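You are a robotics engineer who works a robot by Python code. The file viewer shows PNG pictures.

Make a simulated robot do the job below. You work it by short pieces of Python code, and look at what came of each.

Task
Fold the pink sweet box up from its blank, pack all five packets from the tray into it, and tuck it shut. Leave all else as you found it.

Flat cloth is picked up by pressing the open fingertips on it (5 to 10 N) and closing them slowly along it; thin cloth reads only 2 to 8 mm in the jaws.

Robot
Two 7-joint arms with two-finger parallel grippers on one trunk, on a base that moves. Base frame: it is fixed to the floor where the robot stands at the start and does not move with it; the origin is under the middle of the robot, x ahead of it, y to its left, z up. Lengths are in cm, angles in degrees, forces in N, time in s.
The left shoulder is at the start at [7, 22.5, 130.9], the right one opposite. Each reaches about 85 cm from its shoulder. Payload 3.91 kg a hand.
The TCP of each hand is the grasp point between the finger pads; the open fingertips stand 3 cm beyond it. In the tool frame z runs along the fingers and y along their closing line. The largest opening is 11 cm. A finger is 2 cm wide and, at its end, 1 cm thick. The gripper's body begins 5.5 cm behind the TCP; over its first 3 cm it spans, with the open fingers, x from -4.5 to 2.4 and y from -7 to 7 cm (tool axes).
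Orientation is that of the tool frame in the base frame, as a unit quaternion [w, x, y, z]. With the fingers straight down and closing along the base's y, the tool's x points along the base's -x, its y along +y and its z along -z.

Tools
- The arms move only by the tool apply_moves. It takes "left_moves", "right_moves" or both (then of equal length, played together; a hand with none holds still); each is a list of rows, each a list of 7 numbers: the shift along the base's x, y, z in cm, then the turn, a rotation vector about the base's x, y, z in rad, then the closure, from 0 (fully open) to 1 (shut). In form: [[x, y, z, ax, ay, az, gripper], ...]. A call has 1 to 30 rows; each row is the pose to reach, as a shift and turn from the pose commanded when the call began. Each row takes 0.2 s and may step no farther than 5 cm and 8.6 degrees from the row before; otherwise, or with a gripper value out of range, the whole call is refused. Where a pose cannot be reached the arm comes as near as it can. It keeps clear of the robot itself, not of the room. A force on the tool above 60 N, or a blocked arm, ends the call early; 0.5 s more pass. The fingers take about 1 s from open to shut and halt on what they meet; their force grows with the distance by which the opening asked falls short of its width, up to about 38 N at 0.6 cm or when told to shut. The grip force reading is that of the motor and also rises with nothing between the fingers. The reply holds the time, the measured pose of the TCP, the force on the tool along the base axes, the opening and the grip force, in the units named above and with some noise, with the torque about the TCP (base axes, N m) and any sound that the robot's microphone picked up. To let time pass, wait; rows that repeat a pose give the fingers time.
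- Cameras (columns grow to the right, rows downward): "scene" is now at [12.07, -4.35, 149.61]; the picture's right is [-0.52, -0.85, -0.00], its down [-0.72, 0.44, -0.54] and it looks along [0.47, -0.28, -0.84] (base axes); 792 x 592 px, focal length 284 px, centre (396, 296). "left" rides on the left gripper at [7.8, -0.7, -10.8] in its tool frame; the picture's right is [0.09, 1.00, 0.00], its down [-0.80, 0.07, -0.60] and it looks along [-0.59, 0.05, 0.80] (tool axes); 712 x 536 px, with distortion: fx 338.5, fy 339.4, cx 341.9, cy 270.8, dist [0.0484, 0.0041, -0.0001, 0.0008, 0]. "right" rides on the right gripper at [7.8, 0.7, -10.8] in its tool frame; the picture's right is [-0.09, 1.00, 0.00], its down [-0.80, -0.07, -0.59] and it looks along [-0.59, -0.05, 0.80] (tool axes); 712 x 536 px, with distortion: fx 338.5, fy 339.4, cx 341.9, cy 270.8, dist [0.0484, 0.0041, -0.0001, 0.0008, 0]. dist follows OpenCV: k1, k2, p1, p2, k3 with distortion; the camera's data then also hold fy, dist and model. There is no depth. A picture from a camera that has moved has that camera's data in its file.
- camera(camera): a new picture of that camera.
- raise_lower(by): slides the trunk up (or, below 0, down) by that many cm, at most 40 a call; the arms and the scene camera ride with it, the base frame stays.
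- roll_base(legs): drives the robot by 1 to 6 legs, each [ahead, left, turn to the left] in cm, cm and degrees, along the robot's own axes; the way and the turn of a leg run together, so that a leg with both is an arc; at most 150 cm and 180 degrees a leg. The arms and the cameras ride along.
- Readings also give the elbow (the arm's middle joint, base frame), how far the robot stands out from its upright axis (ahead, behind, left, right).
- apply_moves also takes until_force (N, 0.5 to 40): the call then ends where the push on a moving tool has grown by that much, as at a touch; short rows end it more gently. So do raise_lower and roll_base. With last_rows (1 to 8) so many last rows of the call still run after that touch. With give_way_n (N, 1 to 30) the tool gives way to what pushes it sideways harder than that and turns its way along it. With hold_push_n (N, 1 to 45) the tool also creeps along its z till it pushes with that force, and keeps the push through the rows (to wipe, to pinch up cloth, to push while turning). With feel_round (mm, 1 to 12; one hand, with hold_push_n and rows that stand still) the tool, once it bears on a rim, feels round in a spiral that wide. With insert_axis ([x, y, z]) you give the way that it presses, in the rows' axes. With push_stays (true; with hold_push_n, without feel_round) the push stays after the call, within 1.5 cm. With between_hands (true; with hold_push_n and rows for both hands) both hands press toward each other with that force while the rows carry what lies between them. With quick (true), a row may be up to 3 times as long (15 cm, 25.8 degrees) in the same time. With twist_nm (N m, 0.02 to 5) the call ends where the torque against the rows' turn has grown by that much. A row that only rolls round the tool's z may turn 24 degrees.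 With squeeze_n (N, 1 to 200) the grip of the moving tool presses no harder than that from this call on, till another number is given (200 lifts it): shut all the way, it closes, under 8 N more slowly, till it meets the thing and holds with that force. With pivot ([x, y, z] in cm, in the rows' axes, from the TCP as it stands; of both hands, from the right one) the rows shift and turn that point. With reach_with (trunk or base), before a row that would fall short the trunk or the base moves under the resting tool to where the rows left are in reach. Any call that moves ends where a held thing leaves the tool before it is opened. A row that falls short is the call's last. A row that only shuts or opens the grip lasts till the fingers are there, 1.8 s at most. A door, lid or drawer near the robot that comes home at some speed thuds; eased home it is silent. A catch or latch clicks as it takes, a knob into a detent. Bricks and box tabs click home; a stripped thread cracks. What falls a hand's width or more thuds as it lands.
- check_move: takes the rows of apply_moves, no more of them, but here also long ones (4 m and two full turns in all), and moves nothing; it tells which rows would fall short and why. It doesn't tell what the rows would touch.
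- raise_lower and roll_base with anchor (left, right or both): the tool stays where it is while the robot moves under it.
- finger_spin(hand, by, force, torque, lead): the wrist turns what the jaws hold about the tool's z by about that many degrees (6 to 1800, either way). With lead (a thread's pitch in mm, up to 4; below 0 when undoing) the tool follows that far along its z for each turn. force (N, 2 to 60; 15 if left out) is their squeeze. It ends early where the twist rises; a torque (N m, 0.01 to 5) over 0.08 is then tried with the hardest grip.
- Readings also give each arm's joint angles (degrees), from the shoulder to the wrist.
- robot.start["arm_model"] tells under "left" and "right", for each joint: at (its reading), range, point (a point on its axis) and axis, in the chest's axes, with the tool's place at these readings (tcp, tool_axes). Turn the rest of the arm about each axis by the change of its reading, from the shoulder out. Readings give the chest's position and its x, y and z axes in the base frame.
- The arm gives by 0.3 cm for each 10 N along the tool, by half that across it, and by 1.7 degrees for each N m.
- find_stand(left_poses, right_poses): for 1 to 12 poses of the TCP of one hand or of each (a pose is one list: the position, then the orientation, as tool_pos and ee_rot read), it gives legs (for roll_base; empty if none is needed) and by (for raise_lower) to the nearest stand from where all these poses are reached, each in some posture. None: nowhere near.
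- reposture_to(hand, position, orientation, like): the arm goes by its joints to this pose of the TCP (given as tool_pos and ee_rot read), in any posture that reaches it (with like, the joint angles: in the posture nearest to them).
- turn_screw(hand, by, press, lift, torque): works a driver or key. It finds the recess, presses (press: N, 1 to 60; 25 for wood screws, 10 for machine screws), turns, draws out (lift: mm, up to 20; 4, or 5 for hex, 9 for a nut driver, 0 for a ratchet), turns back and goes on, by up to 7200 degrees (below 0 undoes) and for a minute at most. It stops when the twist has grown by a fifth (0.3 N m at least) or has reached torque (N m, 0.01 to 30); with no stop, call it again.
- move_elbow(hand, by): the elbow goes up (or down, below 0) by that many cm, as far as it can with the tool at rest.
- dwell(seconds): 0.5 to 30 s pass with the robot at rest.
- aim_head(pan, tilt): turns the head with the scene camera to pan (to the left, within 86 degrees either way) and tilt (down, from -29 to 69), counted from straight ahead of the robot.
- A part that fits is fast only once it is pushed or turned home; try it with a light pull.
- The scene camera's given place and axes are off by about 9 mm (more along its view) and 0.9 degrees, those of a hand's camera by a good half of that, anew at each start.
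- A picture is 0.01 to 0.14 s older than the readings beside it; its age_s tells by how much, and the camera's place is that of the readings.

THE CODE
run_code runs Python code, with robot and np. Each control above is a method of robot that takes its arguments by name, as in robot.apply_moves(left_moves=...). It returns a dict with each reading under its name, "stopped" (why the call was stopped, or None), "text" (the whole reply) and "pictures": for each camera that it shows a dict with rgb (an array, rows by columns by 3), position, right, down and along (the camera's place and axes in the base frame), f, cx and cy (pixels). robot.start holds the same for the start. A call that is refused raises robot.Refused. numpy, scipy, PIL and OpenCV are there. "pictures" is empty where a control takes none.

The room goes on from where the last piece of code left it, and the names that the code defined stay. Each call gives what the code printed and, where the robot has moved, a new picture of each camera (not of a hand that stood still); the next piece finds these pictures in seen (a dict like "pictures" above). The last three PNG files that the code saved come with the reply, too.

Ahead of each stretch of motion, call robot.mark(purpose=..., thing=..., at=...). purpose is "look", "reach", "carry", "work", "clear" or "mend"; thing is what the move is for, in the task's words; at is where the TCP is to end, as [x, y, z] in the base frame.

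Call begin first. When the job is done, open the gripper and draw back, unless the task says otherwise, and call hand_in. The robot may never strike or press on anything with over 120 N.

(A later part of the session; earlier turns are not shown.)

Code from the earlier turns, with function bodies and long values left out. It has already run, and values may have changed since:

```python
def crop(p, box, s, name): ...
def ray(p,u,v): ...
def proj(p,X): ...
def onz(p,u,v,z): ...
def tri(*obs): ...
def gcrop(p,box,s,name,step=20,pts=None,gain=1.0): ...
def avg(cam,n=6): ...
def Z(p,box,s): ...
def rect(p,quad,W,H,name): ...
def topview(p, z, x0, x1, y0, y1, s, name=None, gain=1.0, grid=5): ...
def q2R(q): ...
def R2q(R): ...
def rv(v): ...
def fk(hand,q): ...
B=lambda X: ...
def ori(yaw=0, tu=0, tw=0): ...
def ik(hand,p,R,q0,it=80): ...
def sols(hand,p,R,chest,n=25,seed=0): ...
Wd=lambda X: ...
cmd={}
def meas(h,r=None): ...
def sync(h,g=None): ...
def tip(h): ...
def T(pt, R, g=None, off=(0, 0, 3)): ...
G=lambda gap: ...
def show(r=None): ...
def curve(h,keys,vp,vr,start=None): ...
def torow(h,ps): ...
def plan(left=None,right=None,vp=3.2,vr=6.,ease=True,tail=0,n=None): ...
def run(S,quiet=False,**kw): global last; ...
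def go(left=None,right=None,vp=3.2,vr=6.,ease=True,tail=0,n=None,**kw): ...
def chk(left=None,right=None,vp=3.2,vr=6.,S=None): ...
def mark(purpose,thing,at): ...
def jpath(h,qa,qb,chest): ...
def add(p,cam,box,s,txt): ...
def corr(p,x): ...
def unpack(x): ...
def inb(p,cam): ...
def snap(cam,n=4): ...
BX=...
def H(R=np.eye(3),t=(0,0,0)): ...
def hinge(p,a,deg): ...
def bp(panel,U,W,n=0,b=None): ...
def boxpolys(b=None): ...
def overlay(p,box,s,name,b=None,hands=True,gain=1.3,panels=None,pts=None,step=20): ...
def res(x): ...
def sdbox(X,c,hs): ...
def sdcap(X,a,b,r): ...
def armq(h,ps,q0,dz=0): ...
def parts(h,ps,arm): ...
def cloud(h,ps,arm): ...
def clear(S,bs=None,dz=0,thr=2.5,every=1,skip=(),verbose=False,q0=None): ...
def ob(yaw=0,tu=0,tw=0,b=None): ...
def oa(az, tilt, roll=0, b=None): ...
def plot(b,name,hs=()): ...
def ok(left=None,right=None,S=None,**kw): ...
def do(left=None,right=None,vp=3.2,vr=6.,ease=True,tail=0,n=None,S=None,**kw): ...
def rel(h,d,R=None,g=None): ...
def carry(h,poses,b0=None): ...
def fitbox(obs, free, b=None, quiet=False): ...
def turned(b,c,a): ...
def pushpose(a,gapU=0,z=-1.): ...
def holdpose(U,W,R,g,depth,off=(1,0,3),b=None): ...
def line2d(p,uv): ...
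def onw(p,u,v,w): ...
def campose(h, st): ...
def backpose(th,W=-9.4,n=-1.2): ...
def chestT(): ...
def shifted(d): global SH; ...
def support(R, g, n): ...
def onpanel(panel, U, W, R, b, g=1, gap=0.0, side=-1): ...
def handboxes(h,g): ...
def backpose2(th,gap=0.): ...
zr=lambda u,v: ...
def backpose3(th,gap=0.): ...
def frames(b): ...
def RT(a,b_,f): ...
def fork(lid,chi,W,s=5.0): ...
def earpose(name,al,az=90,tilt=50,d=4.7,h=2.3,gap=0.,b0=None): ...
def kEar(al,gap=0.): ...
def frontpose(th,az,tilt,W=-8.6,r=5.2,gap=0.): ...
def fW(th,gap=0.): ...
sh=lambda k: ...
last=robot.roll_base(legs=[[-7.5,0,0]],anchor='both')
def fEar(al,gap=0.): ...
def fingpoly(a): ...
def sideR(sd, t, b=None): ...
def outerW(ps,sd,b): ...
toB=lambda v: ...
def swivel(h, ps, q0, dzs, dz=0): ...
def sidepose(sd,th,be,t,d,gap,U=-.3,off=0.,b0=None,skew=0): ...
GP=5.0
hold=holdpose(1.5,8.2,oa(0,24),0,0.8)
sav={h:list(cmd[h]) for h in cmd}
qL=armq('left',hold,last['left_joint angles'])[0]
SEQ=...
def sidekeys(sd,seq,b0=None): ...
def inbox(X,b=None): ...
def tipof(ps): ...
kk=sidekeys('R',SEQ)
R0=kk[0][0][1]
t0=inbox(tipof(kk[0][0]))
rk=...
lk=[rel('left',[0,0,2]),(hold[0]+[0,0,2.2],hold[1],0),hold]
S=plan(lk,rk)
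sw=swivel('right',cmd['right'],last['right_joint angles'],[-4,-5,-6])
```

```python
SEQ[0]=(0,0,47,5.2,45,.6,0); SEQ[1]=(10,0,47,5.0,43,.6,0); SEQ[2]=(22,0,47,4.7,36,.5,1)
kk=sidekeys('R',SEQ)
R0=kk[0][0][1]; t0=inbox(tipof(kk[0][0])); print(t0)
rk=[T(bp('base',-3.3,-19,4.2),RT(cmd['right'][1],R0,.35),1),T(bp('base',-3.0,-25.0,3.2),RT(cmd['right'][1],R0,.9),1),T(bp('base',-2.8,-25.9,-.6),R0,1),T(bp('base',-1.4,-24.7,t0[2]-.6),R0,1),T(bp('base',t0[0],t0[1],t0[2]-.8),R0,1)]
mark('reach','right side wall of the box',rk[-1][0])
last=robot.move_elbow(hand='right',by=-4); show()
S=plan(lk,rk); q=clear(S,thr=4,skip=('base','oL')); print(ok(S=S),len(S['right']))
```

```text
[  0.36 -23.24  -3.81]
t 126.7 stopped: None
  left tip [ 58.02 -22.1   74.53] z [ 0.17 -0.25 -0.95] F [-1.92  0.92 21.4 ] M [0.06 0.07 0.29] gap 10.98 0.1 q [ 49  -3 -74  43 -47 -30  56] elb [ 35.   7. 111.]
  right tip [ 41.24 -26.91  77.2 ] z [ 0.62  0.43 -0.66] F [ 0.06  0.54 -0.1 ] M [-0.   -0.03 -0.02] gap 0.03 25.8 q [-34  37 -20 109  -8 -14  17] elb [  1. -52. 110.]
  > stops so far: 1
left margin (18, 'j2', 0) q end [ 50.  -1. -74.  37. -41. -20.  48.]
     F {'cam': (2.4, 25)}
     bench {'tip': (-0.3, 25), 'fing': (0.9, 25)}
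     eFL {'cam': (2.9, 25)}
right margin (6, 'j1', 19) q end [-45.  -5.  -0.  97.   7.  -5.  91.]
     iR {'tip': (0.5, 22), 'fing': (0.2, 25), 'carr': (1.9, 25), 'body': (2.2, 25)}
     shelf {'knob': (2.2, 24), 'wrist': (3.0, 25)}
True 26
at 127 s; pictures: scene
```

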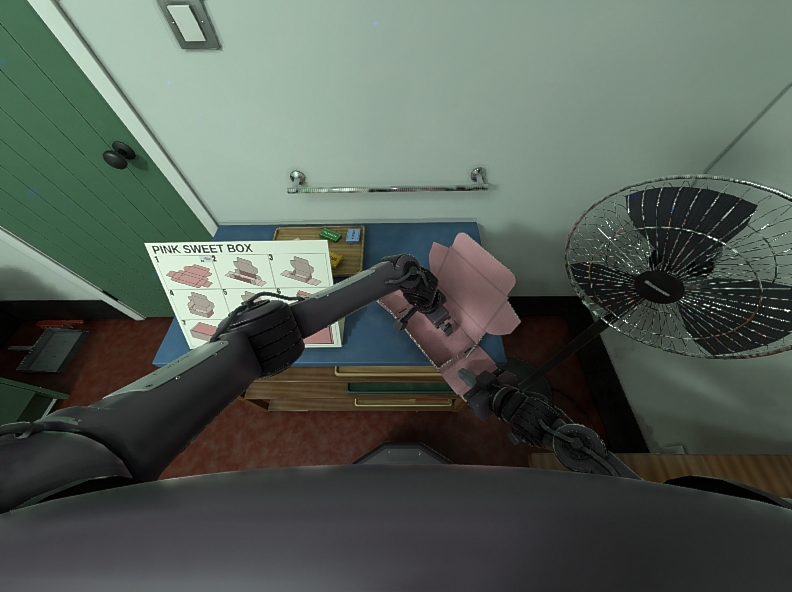

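```python
print(tipof(cmd['left']),tipof(hold))
run(S)
sc=snap('scene',2); overlay(sc,(330,200,600,440),4.5,'a.png',BX,True)
pr=snap('right',2); overlay(pr,(0,0,712,536),1.6,'b.png',BX,False)
```

```text
[ 57.76 -21.89  73.64] [ 62.5  -18.69  73.91]
t 132.9 stopped: None
  left tip [ 62.58 -18.52  74.74] z [ 0.24 -0.33 -0.91] F [-4.32  4.72 18.6 ] M [0.15 0.12 0.01] gap 10.99 0.0 q [ 49   2 -72  42 -42 -22  50] elb [ 36.  10. 111.]
  right tip [ 35.66 -35.34  69.69] z [ 0.72 -0.12 -0.68] F [-0.29 -0.08  0.1 ] M [-0.    0.01  0.01] gap 0.03 25.9 q [-45  -6   0  98   6  -5  90] elb [ -7. -31. 108.]
  > left joints allow a turn about the tool's z of: [280.0, -140.0]
  > right joints allow a turn about the tool's z of: [10.0, -320.0]
  > stops so far: 1
at 133 s; pictures: scene, right, left, a.png, b.png
```

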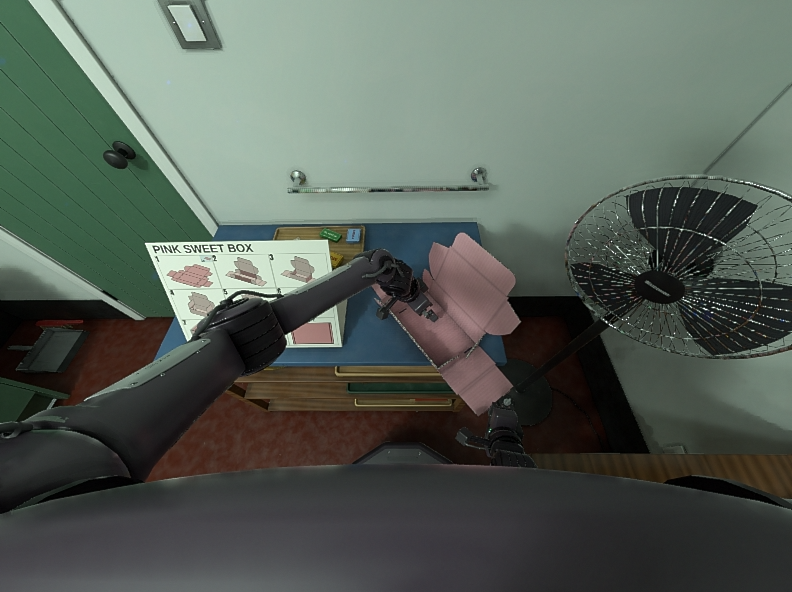

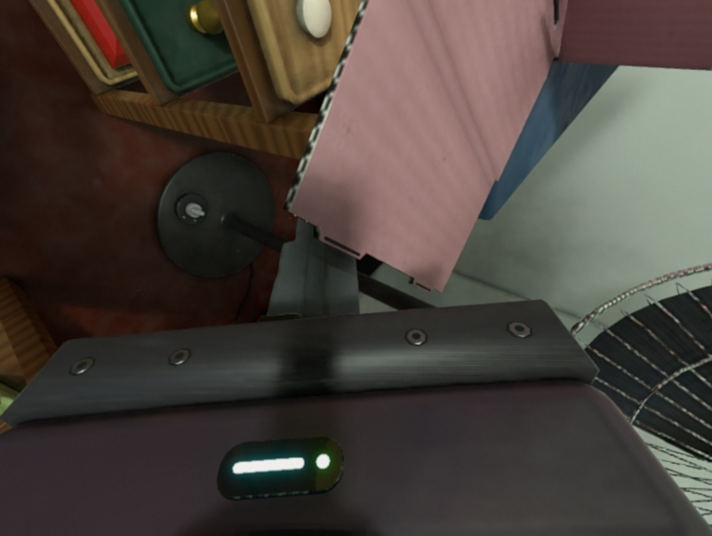

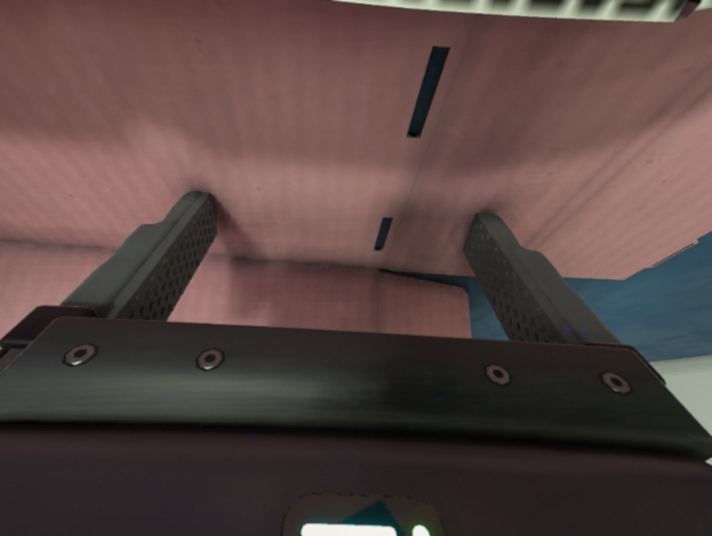

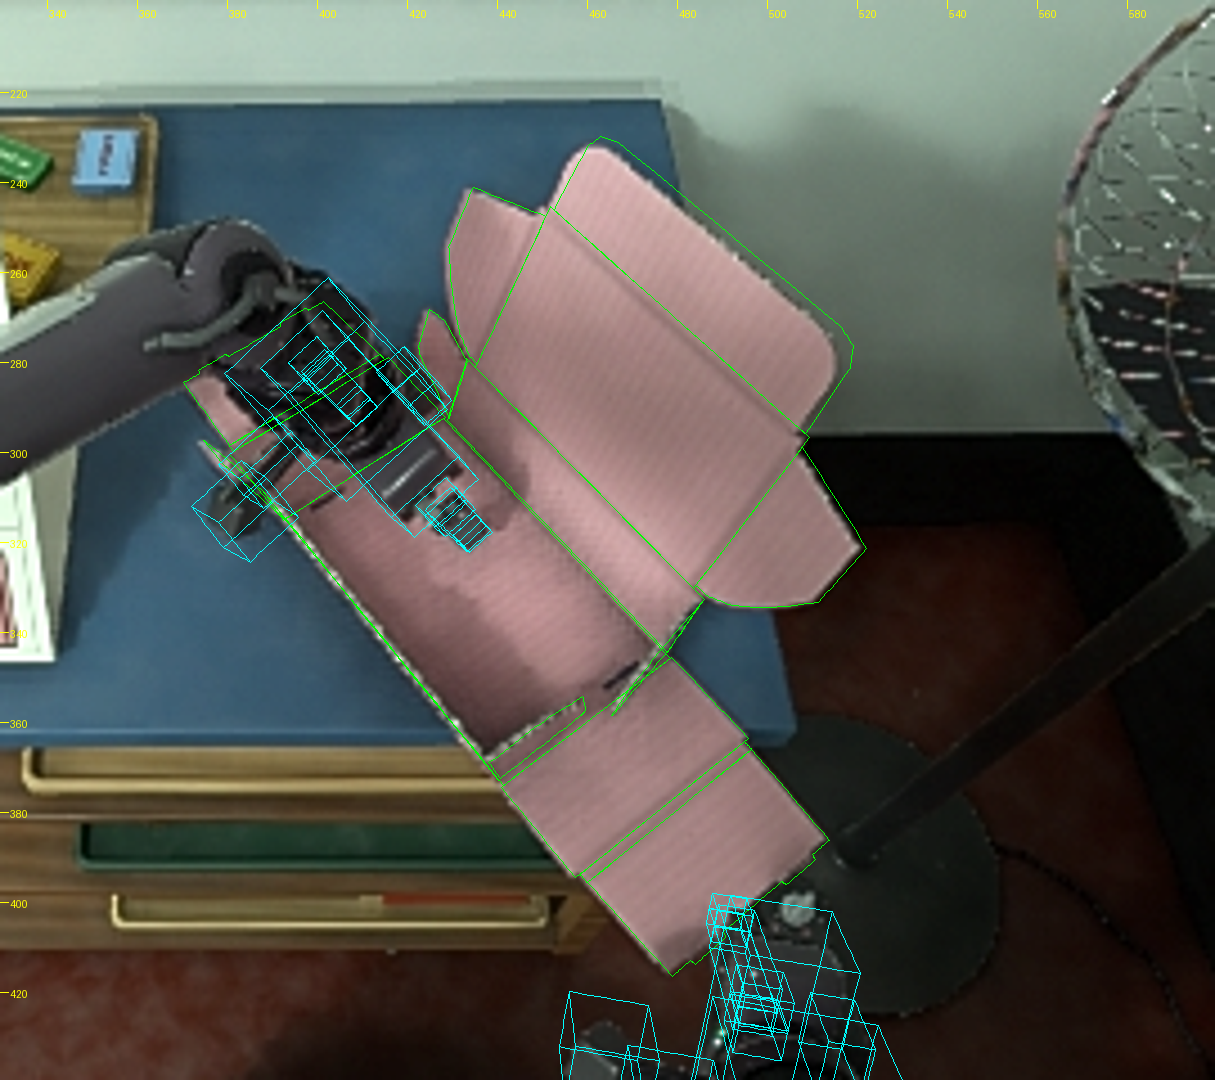

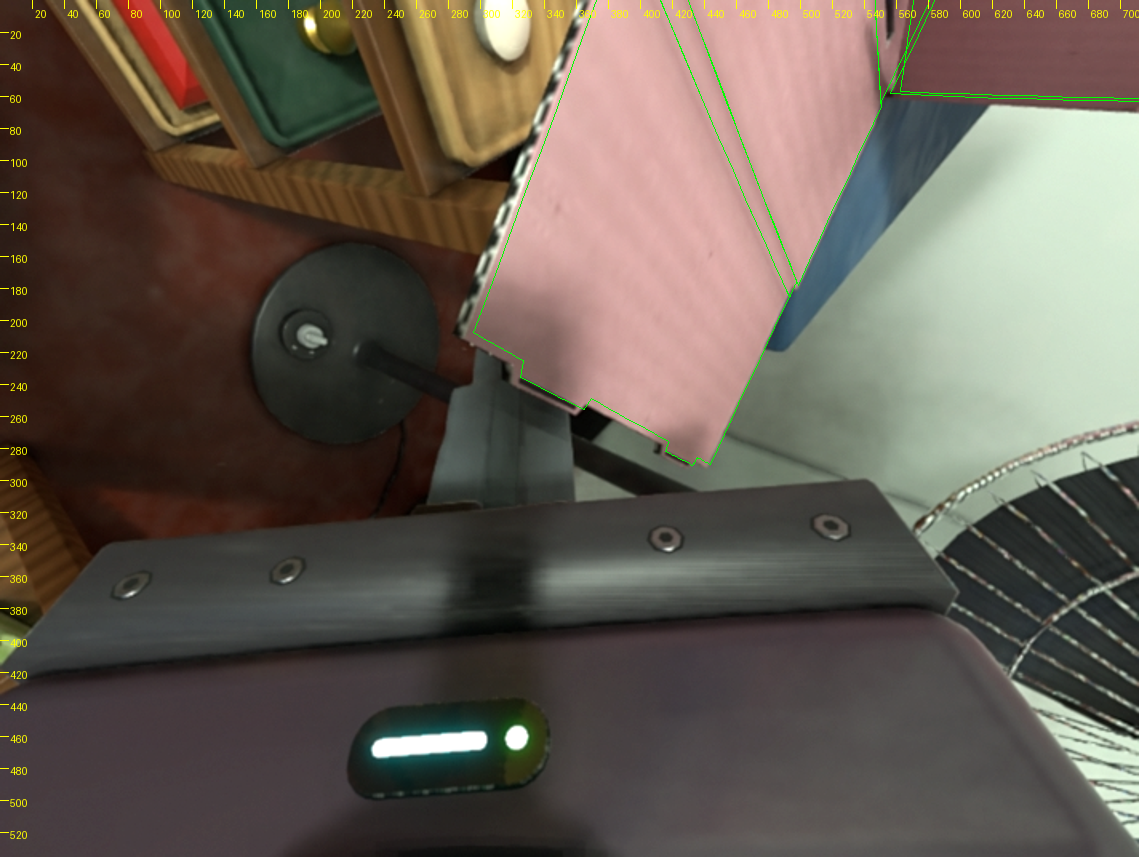

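```python
Sall=plan(None,[k[0] for k in kk],vp=1.8,vr=5); print(ok(S=Sall))
S=plan(None,[k[0] for k in kk[:8]],vp=1.9,vr=5.5); q=clear(S,[kk[min(7,int(i*8/len(S['right'])))][1] for i in range(len(S['right']))],thr=3,skip=('iR','oR','sR'))
mark('work','right side wall of the box',kk[7][0][0])
do(S=S)
b=kk[7][1]
sc=snap('scene',2); overlay(sc,(330,200,600,440),4.5,'a.png',b,False)
pr=snap('right',2); overlay(pr,(0,0,712,536),1.6,'b.png',b,False)
```

```text
True
right margin (12, 'j1', 5) q end [-34.  25.   2. 119. -36. -29. 110.]
t 136.4 stopped: None
  left tip [ 62.63 -18.54  74.64] z [ 0.24 -0.33 -0.91] F [-2.72  5.68 17.7 ] M [0.01 0.1  0.06] gap 10.99 0.1 q [ 49   2 -72  42 -42 -23  50] elb [ 36.  10. 111.]
  right tip [ 43.79 -28.77  83.81] z [ 0.57  0.4  -0.72] F [ 0.27 -0.96  0.4 ] M [-0.01  0.02 -0.02] gap 5.02 0.1 q [-35  24   2 120 -36 -29 109] elb [ -1. -47. 107.]
  > right joints allow a turn about the tool's z of: [80.0, -310.0]
  > stops so far: 1
at 136 s; pictures: scene, right, a.png, b.png
```

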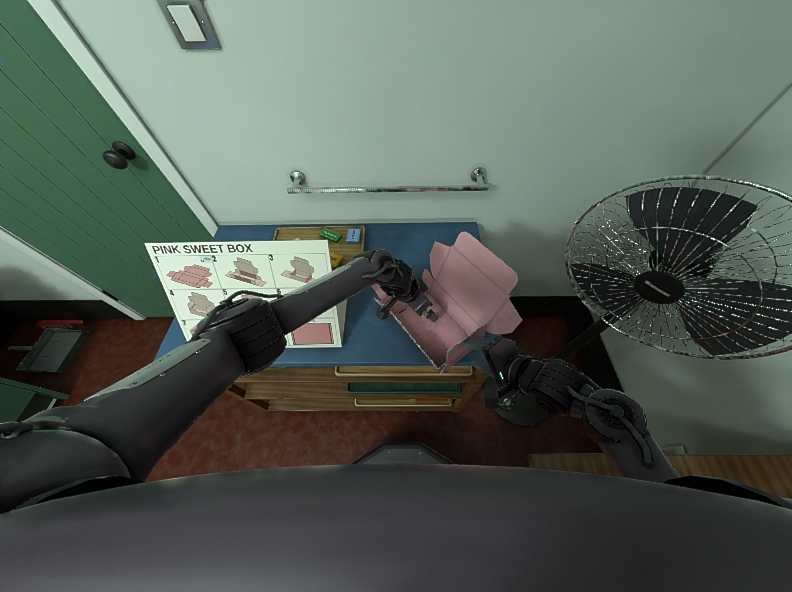

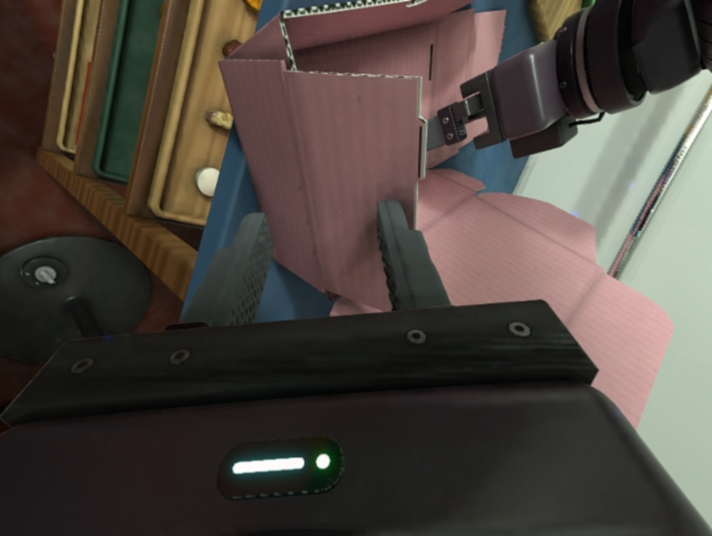

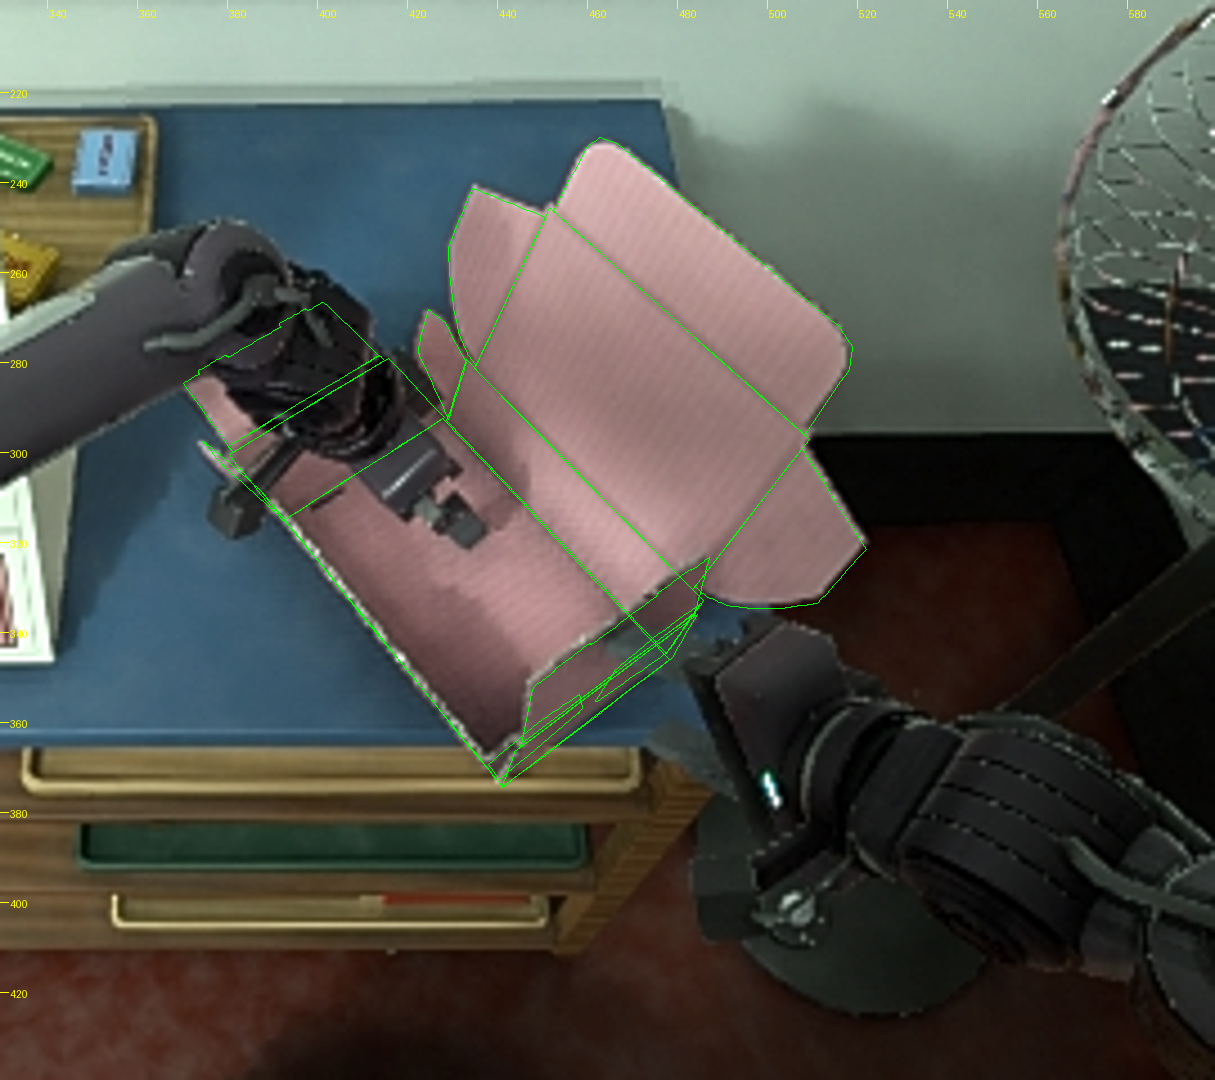

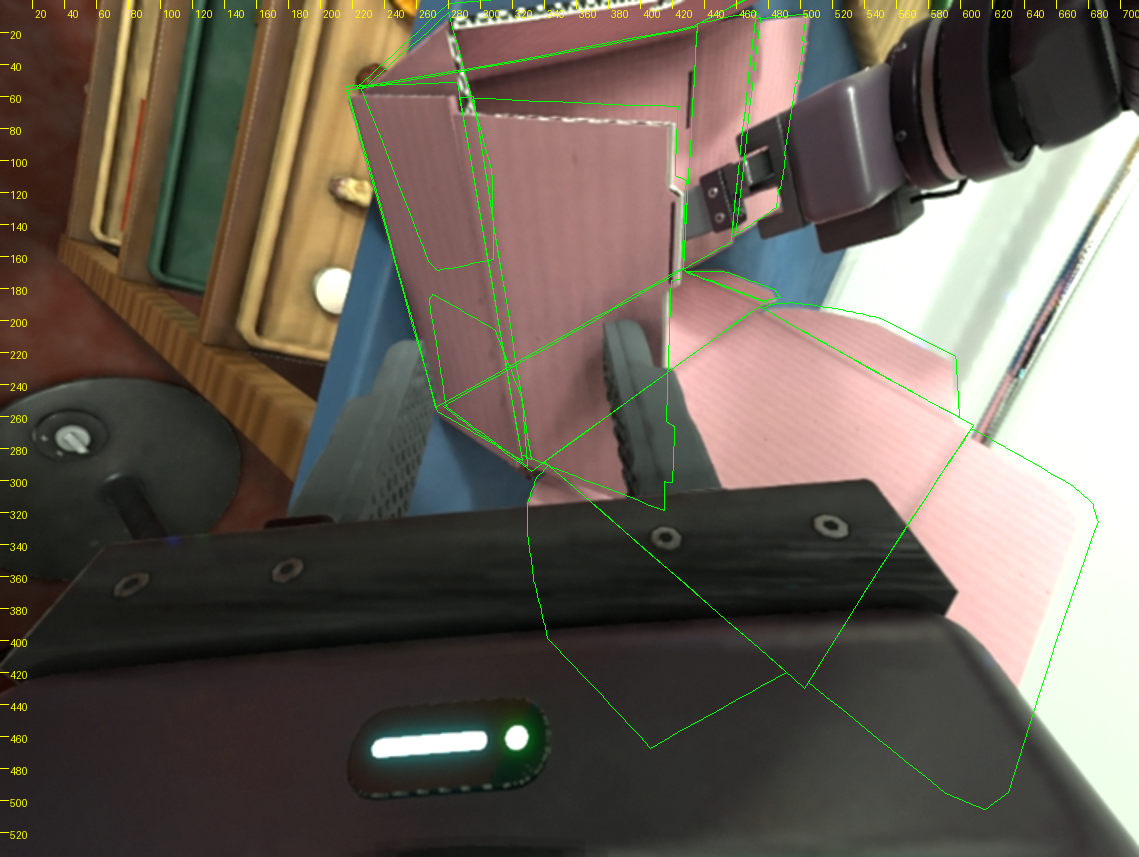

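```python
S=plan(None,[k[0] for k in kk[8:13]],vp=.9,vr=3.5)
mark('work','right side wall of the box',kk[12][0][0])
do(S=S)
b=kk[12][1]
sc=snap('scene',2); overlay(sc,(330,200,600,440),4.5,'a.png',b,False)
pr=snap('right',2); overlay(pr,(100,0,560,340),2.6,'b.png',b,False)
```

```text
t 138.7 stopped: None
  left tip [ 62.63 -18.55  74.64] z [ 0.24 -0.33 -0.91] F [-3.42  4.86 18.2 ] M [0.09 0.08 0.08] gap 10.99 0.0 q [ 49   2 -72  43 -42 -23  50] elb [ 36.  10. 111.]
  right tip [ 47.15 -26.33  80.35] z [ 0.35  0.25 -0.91] F [ 0.98 -0.56  4.1 ] M [ 0.07 -0.13 -0.01] gap 5.05 1.0 q [-14  19  -7 109 -49 -57 119] elb [  8. -44. 102.]
  > right joints allow a turn about the tool's z of: [80.0, -350.0]
  > stops so far: 1
at 139 s; pictures: scene, right, a.png, b.png
```

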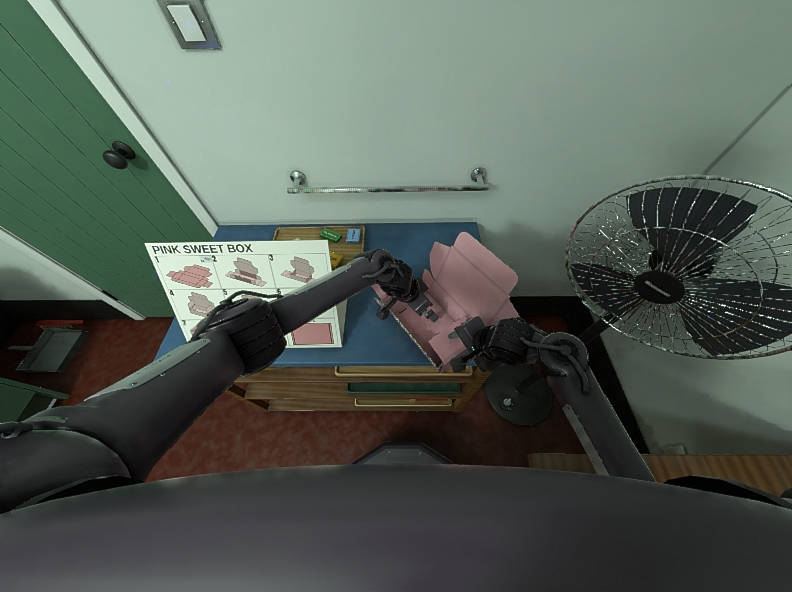

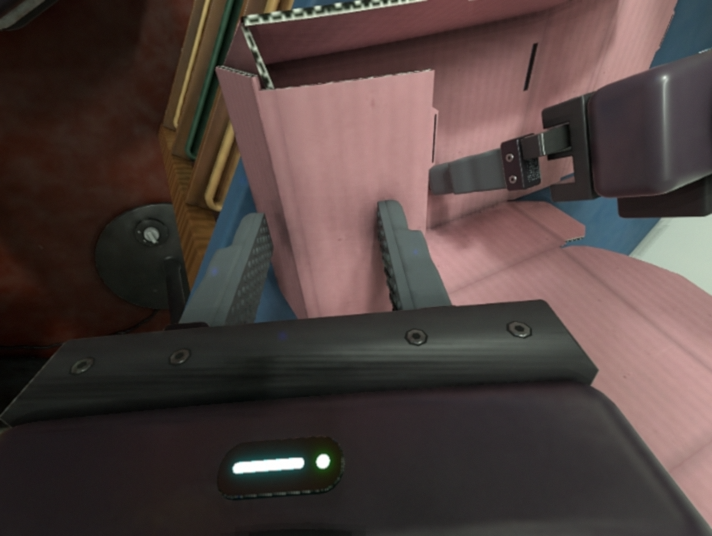

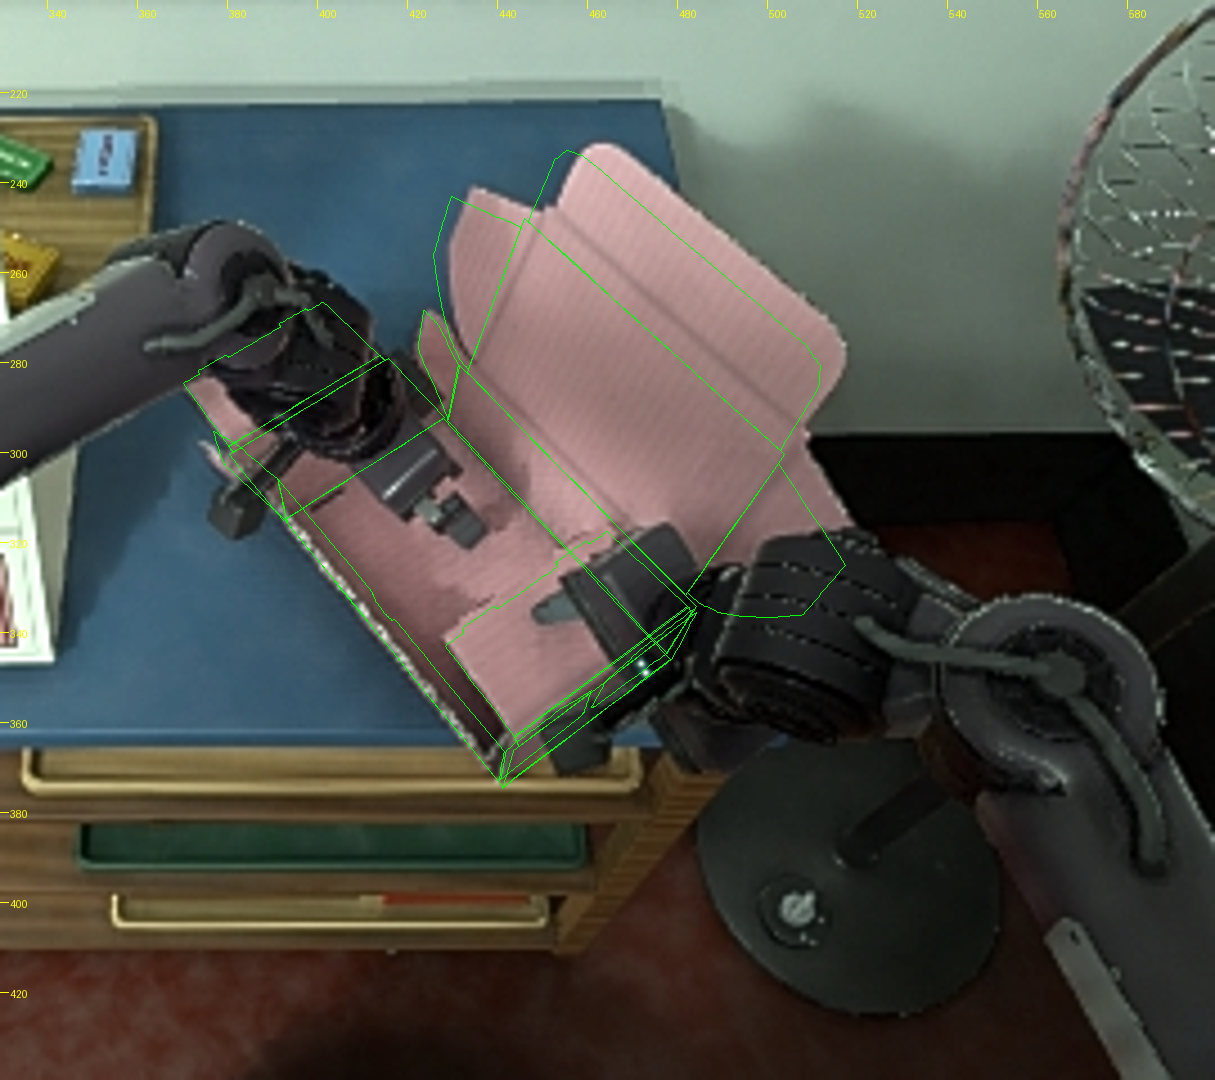

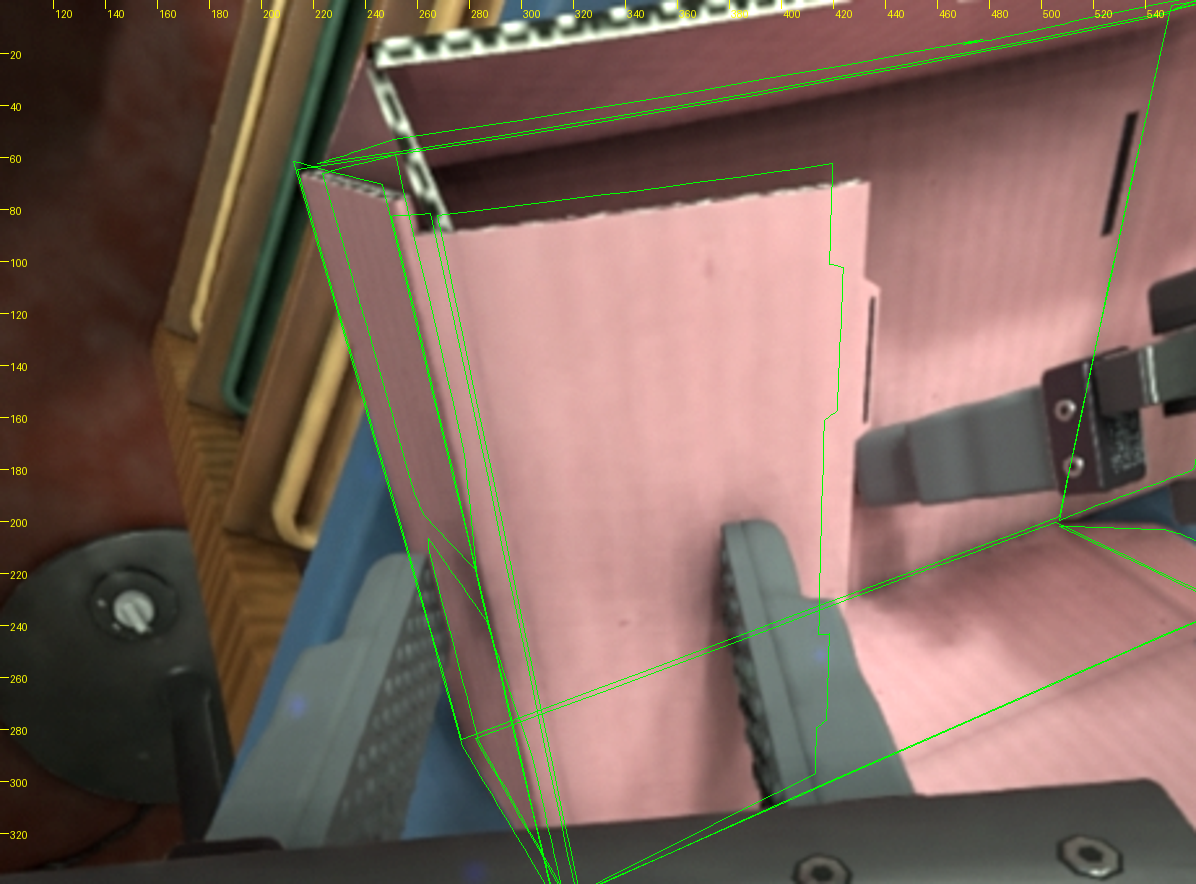

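```python
S=plan(None,[k[0] for k in kk[13:]],vp=.8,vr=3.2)
q=clear(S,dict(kk[16][1],K=85),thr=3,skip=('iR','oR','sR','eFR','eKR'))
mark('work','right side wall of the box',kk[16][0][0])
do(S=S)
b=kk[16][1]
sc=snap('scene',2); overlay(sc,(330,200,600,440),4.5,'a.png',b,False)
pr=snap('right',2); overlay(pr,(100,0,560,340),2.6,'b.png',b,False)
```

```text
right margin (12, 'j5', 8) q end [  2.   1.  -1.  89. -72. -88. 128.]
t 141.0 stopped: None
  left tip [ 62.63 -18.55  74.64] z [ 0.24 -0.33 -0.91] F [-1.91  3.52 16.3 ] M [0.06 0.13 0.04] gap 10.99 0.1 q [ 49   2 -72  43 -42 -22  50] elb [ 36.  10. 111.]
  right tip [ 47.17 -26.34  78.28] z [ 0.05  0.03 -1.  ] F [ 1.79 -0.85 18.6 ] M [ 0.26 -0.46 -0.05] gap 5.07 1.1 q [  1  -1   0  91 -72 -89 127] elb [ 15. -34. 101.]
  > right joints allow a turn about the tool's z of: [180.0, -310.0]
  > stops so far: 1
at 141 s; pictures: scene, right, a.png, b.png
```

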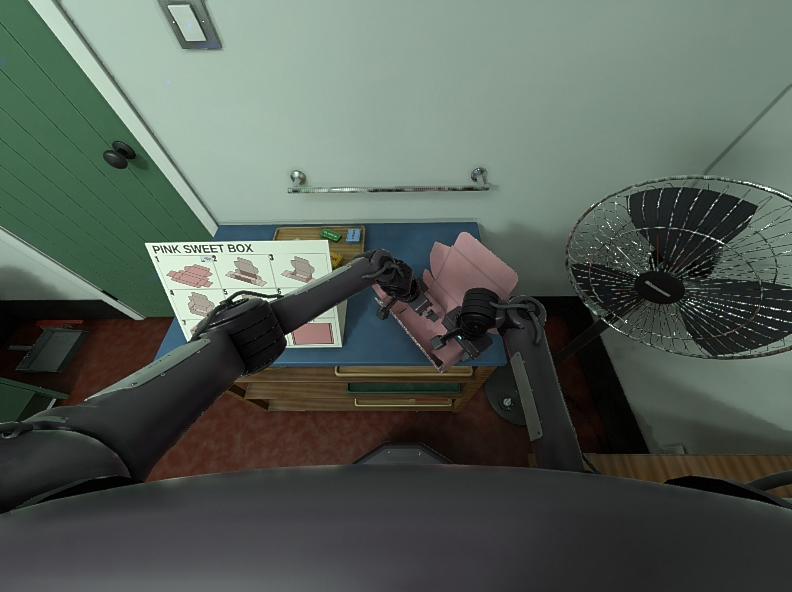

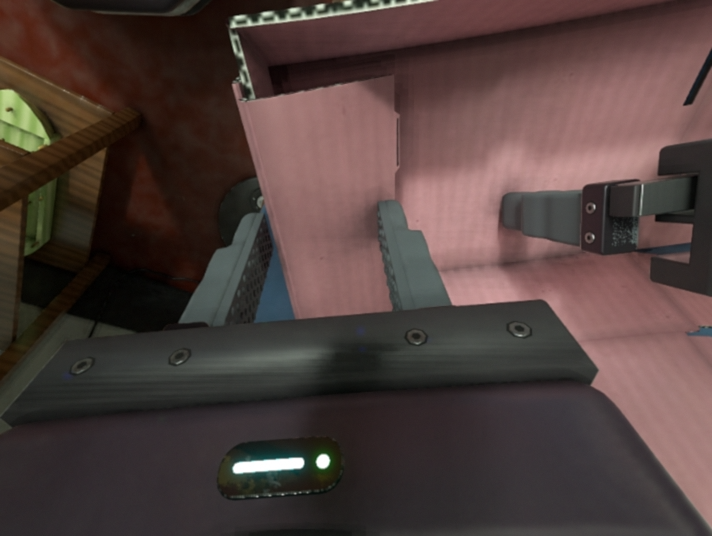

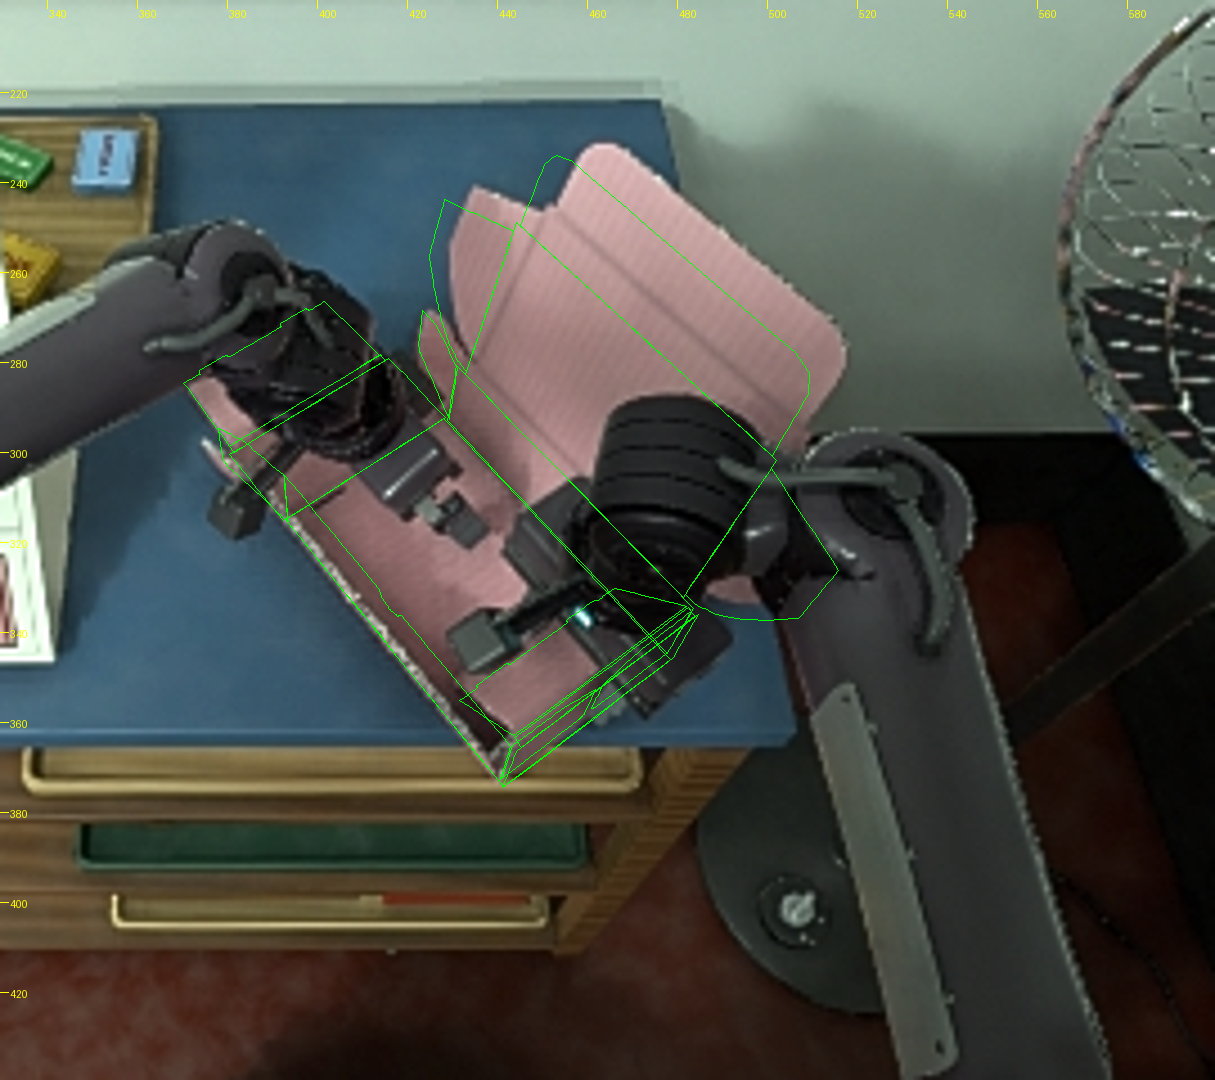

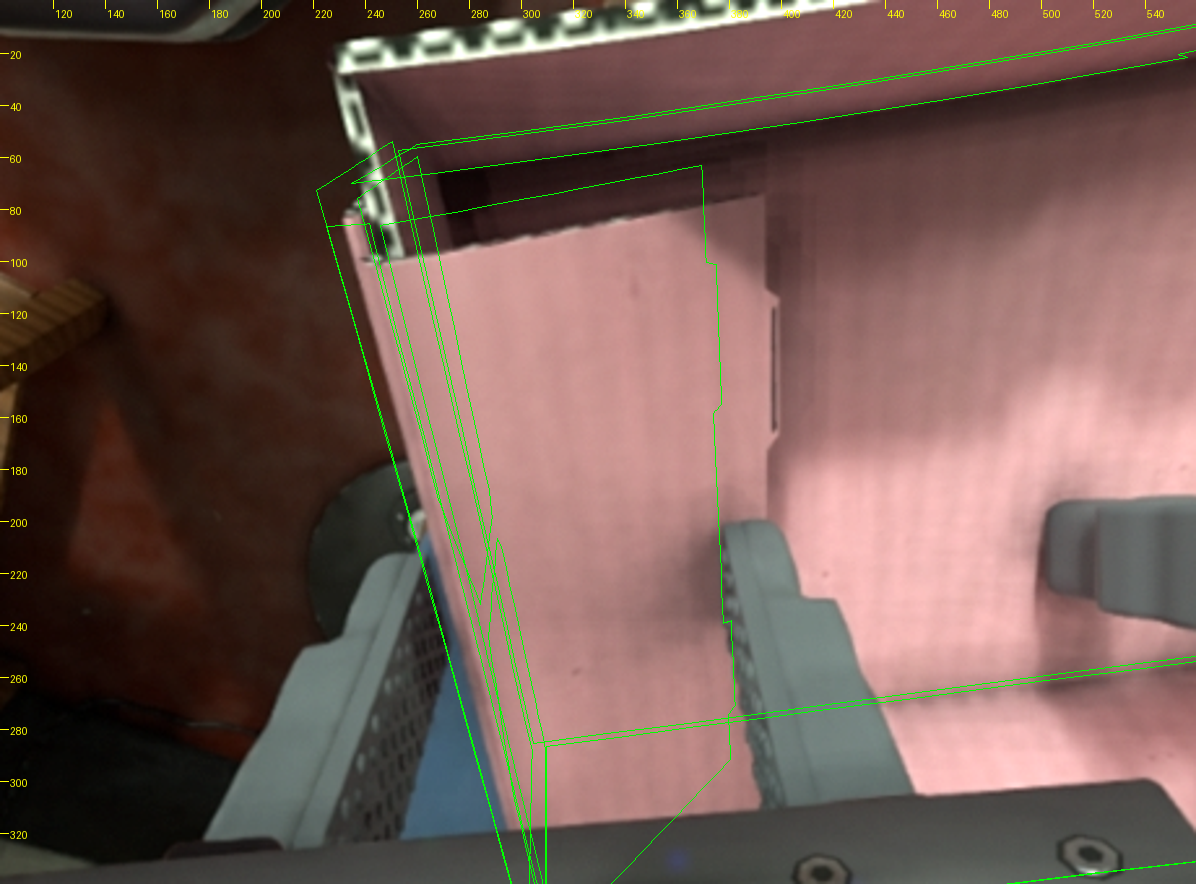

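```python
pl=snap('left',2)
b=dict(kk[16][1],F=76,K=81,eFR=90,eKR=90,sR=55,iR=68)
overlay(sc,(350,220,540,400),6.5,'a.png',b,False)
overlay(pr,(180,0,440,200),4.6,'b.png',b,False,step=10)
overlay(pl,(0,0,712,536),1.6,'c.png',b,False)
```

```text
at 141 s; pictures: a.png, b.png, c.png
```

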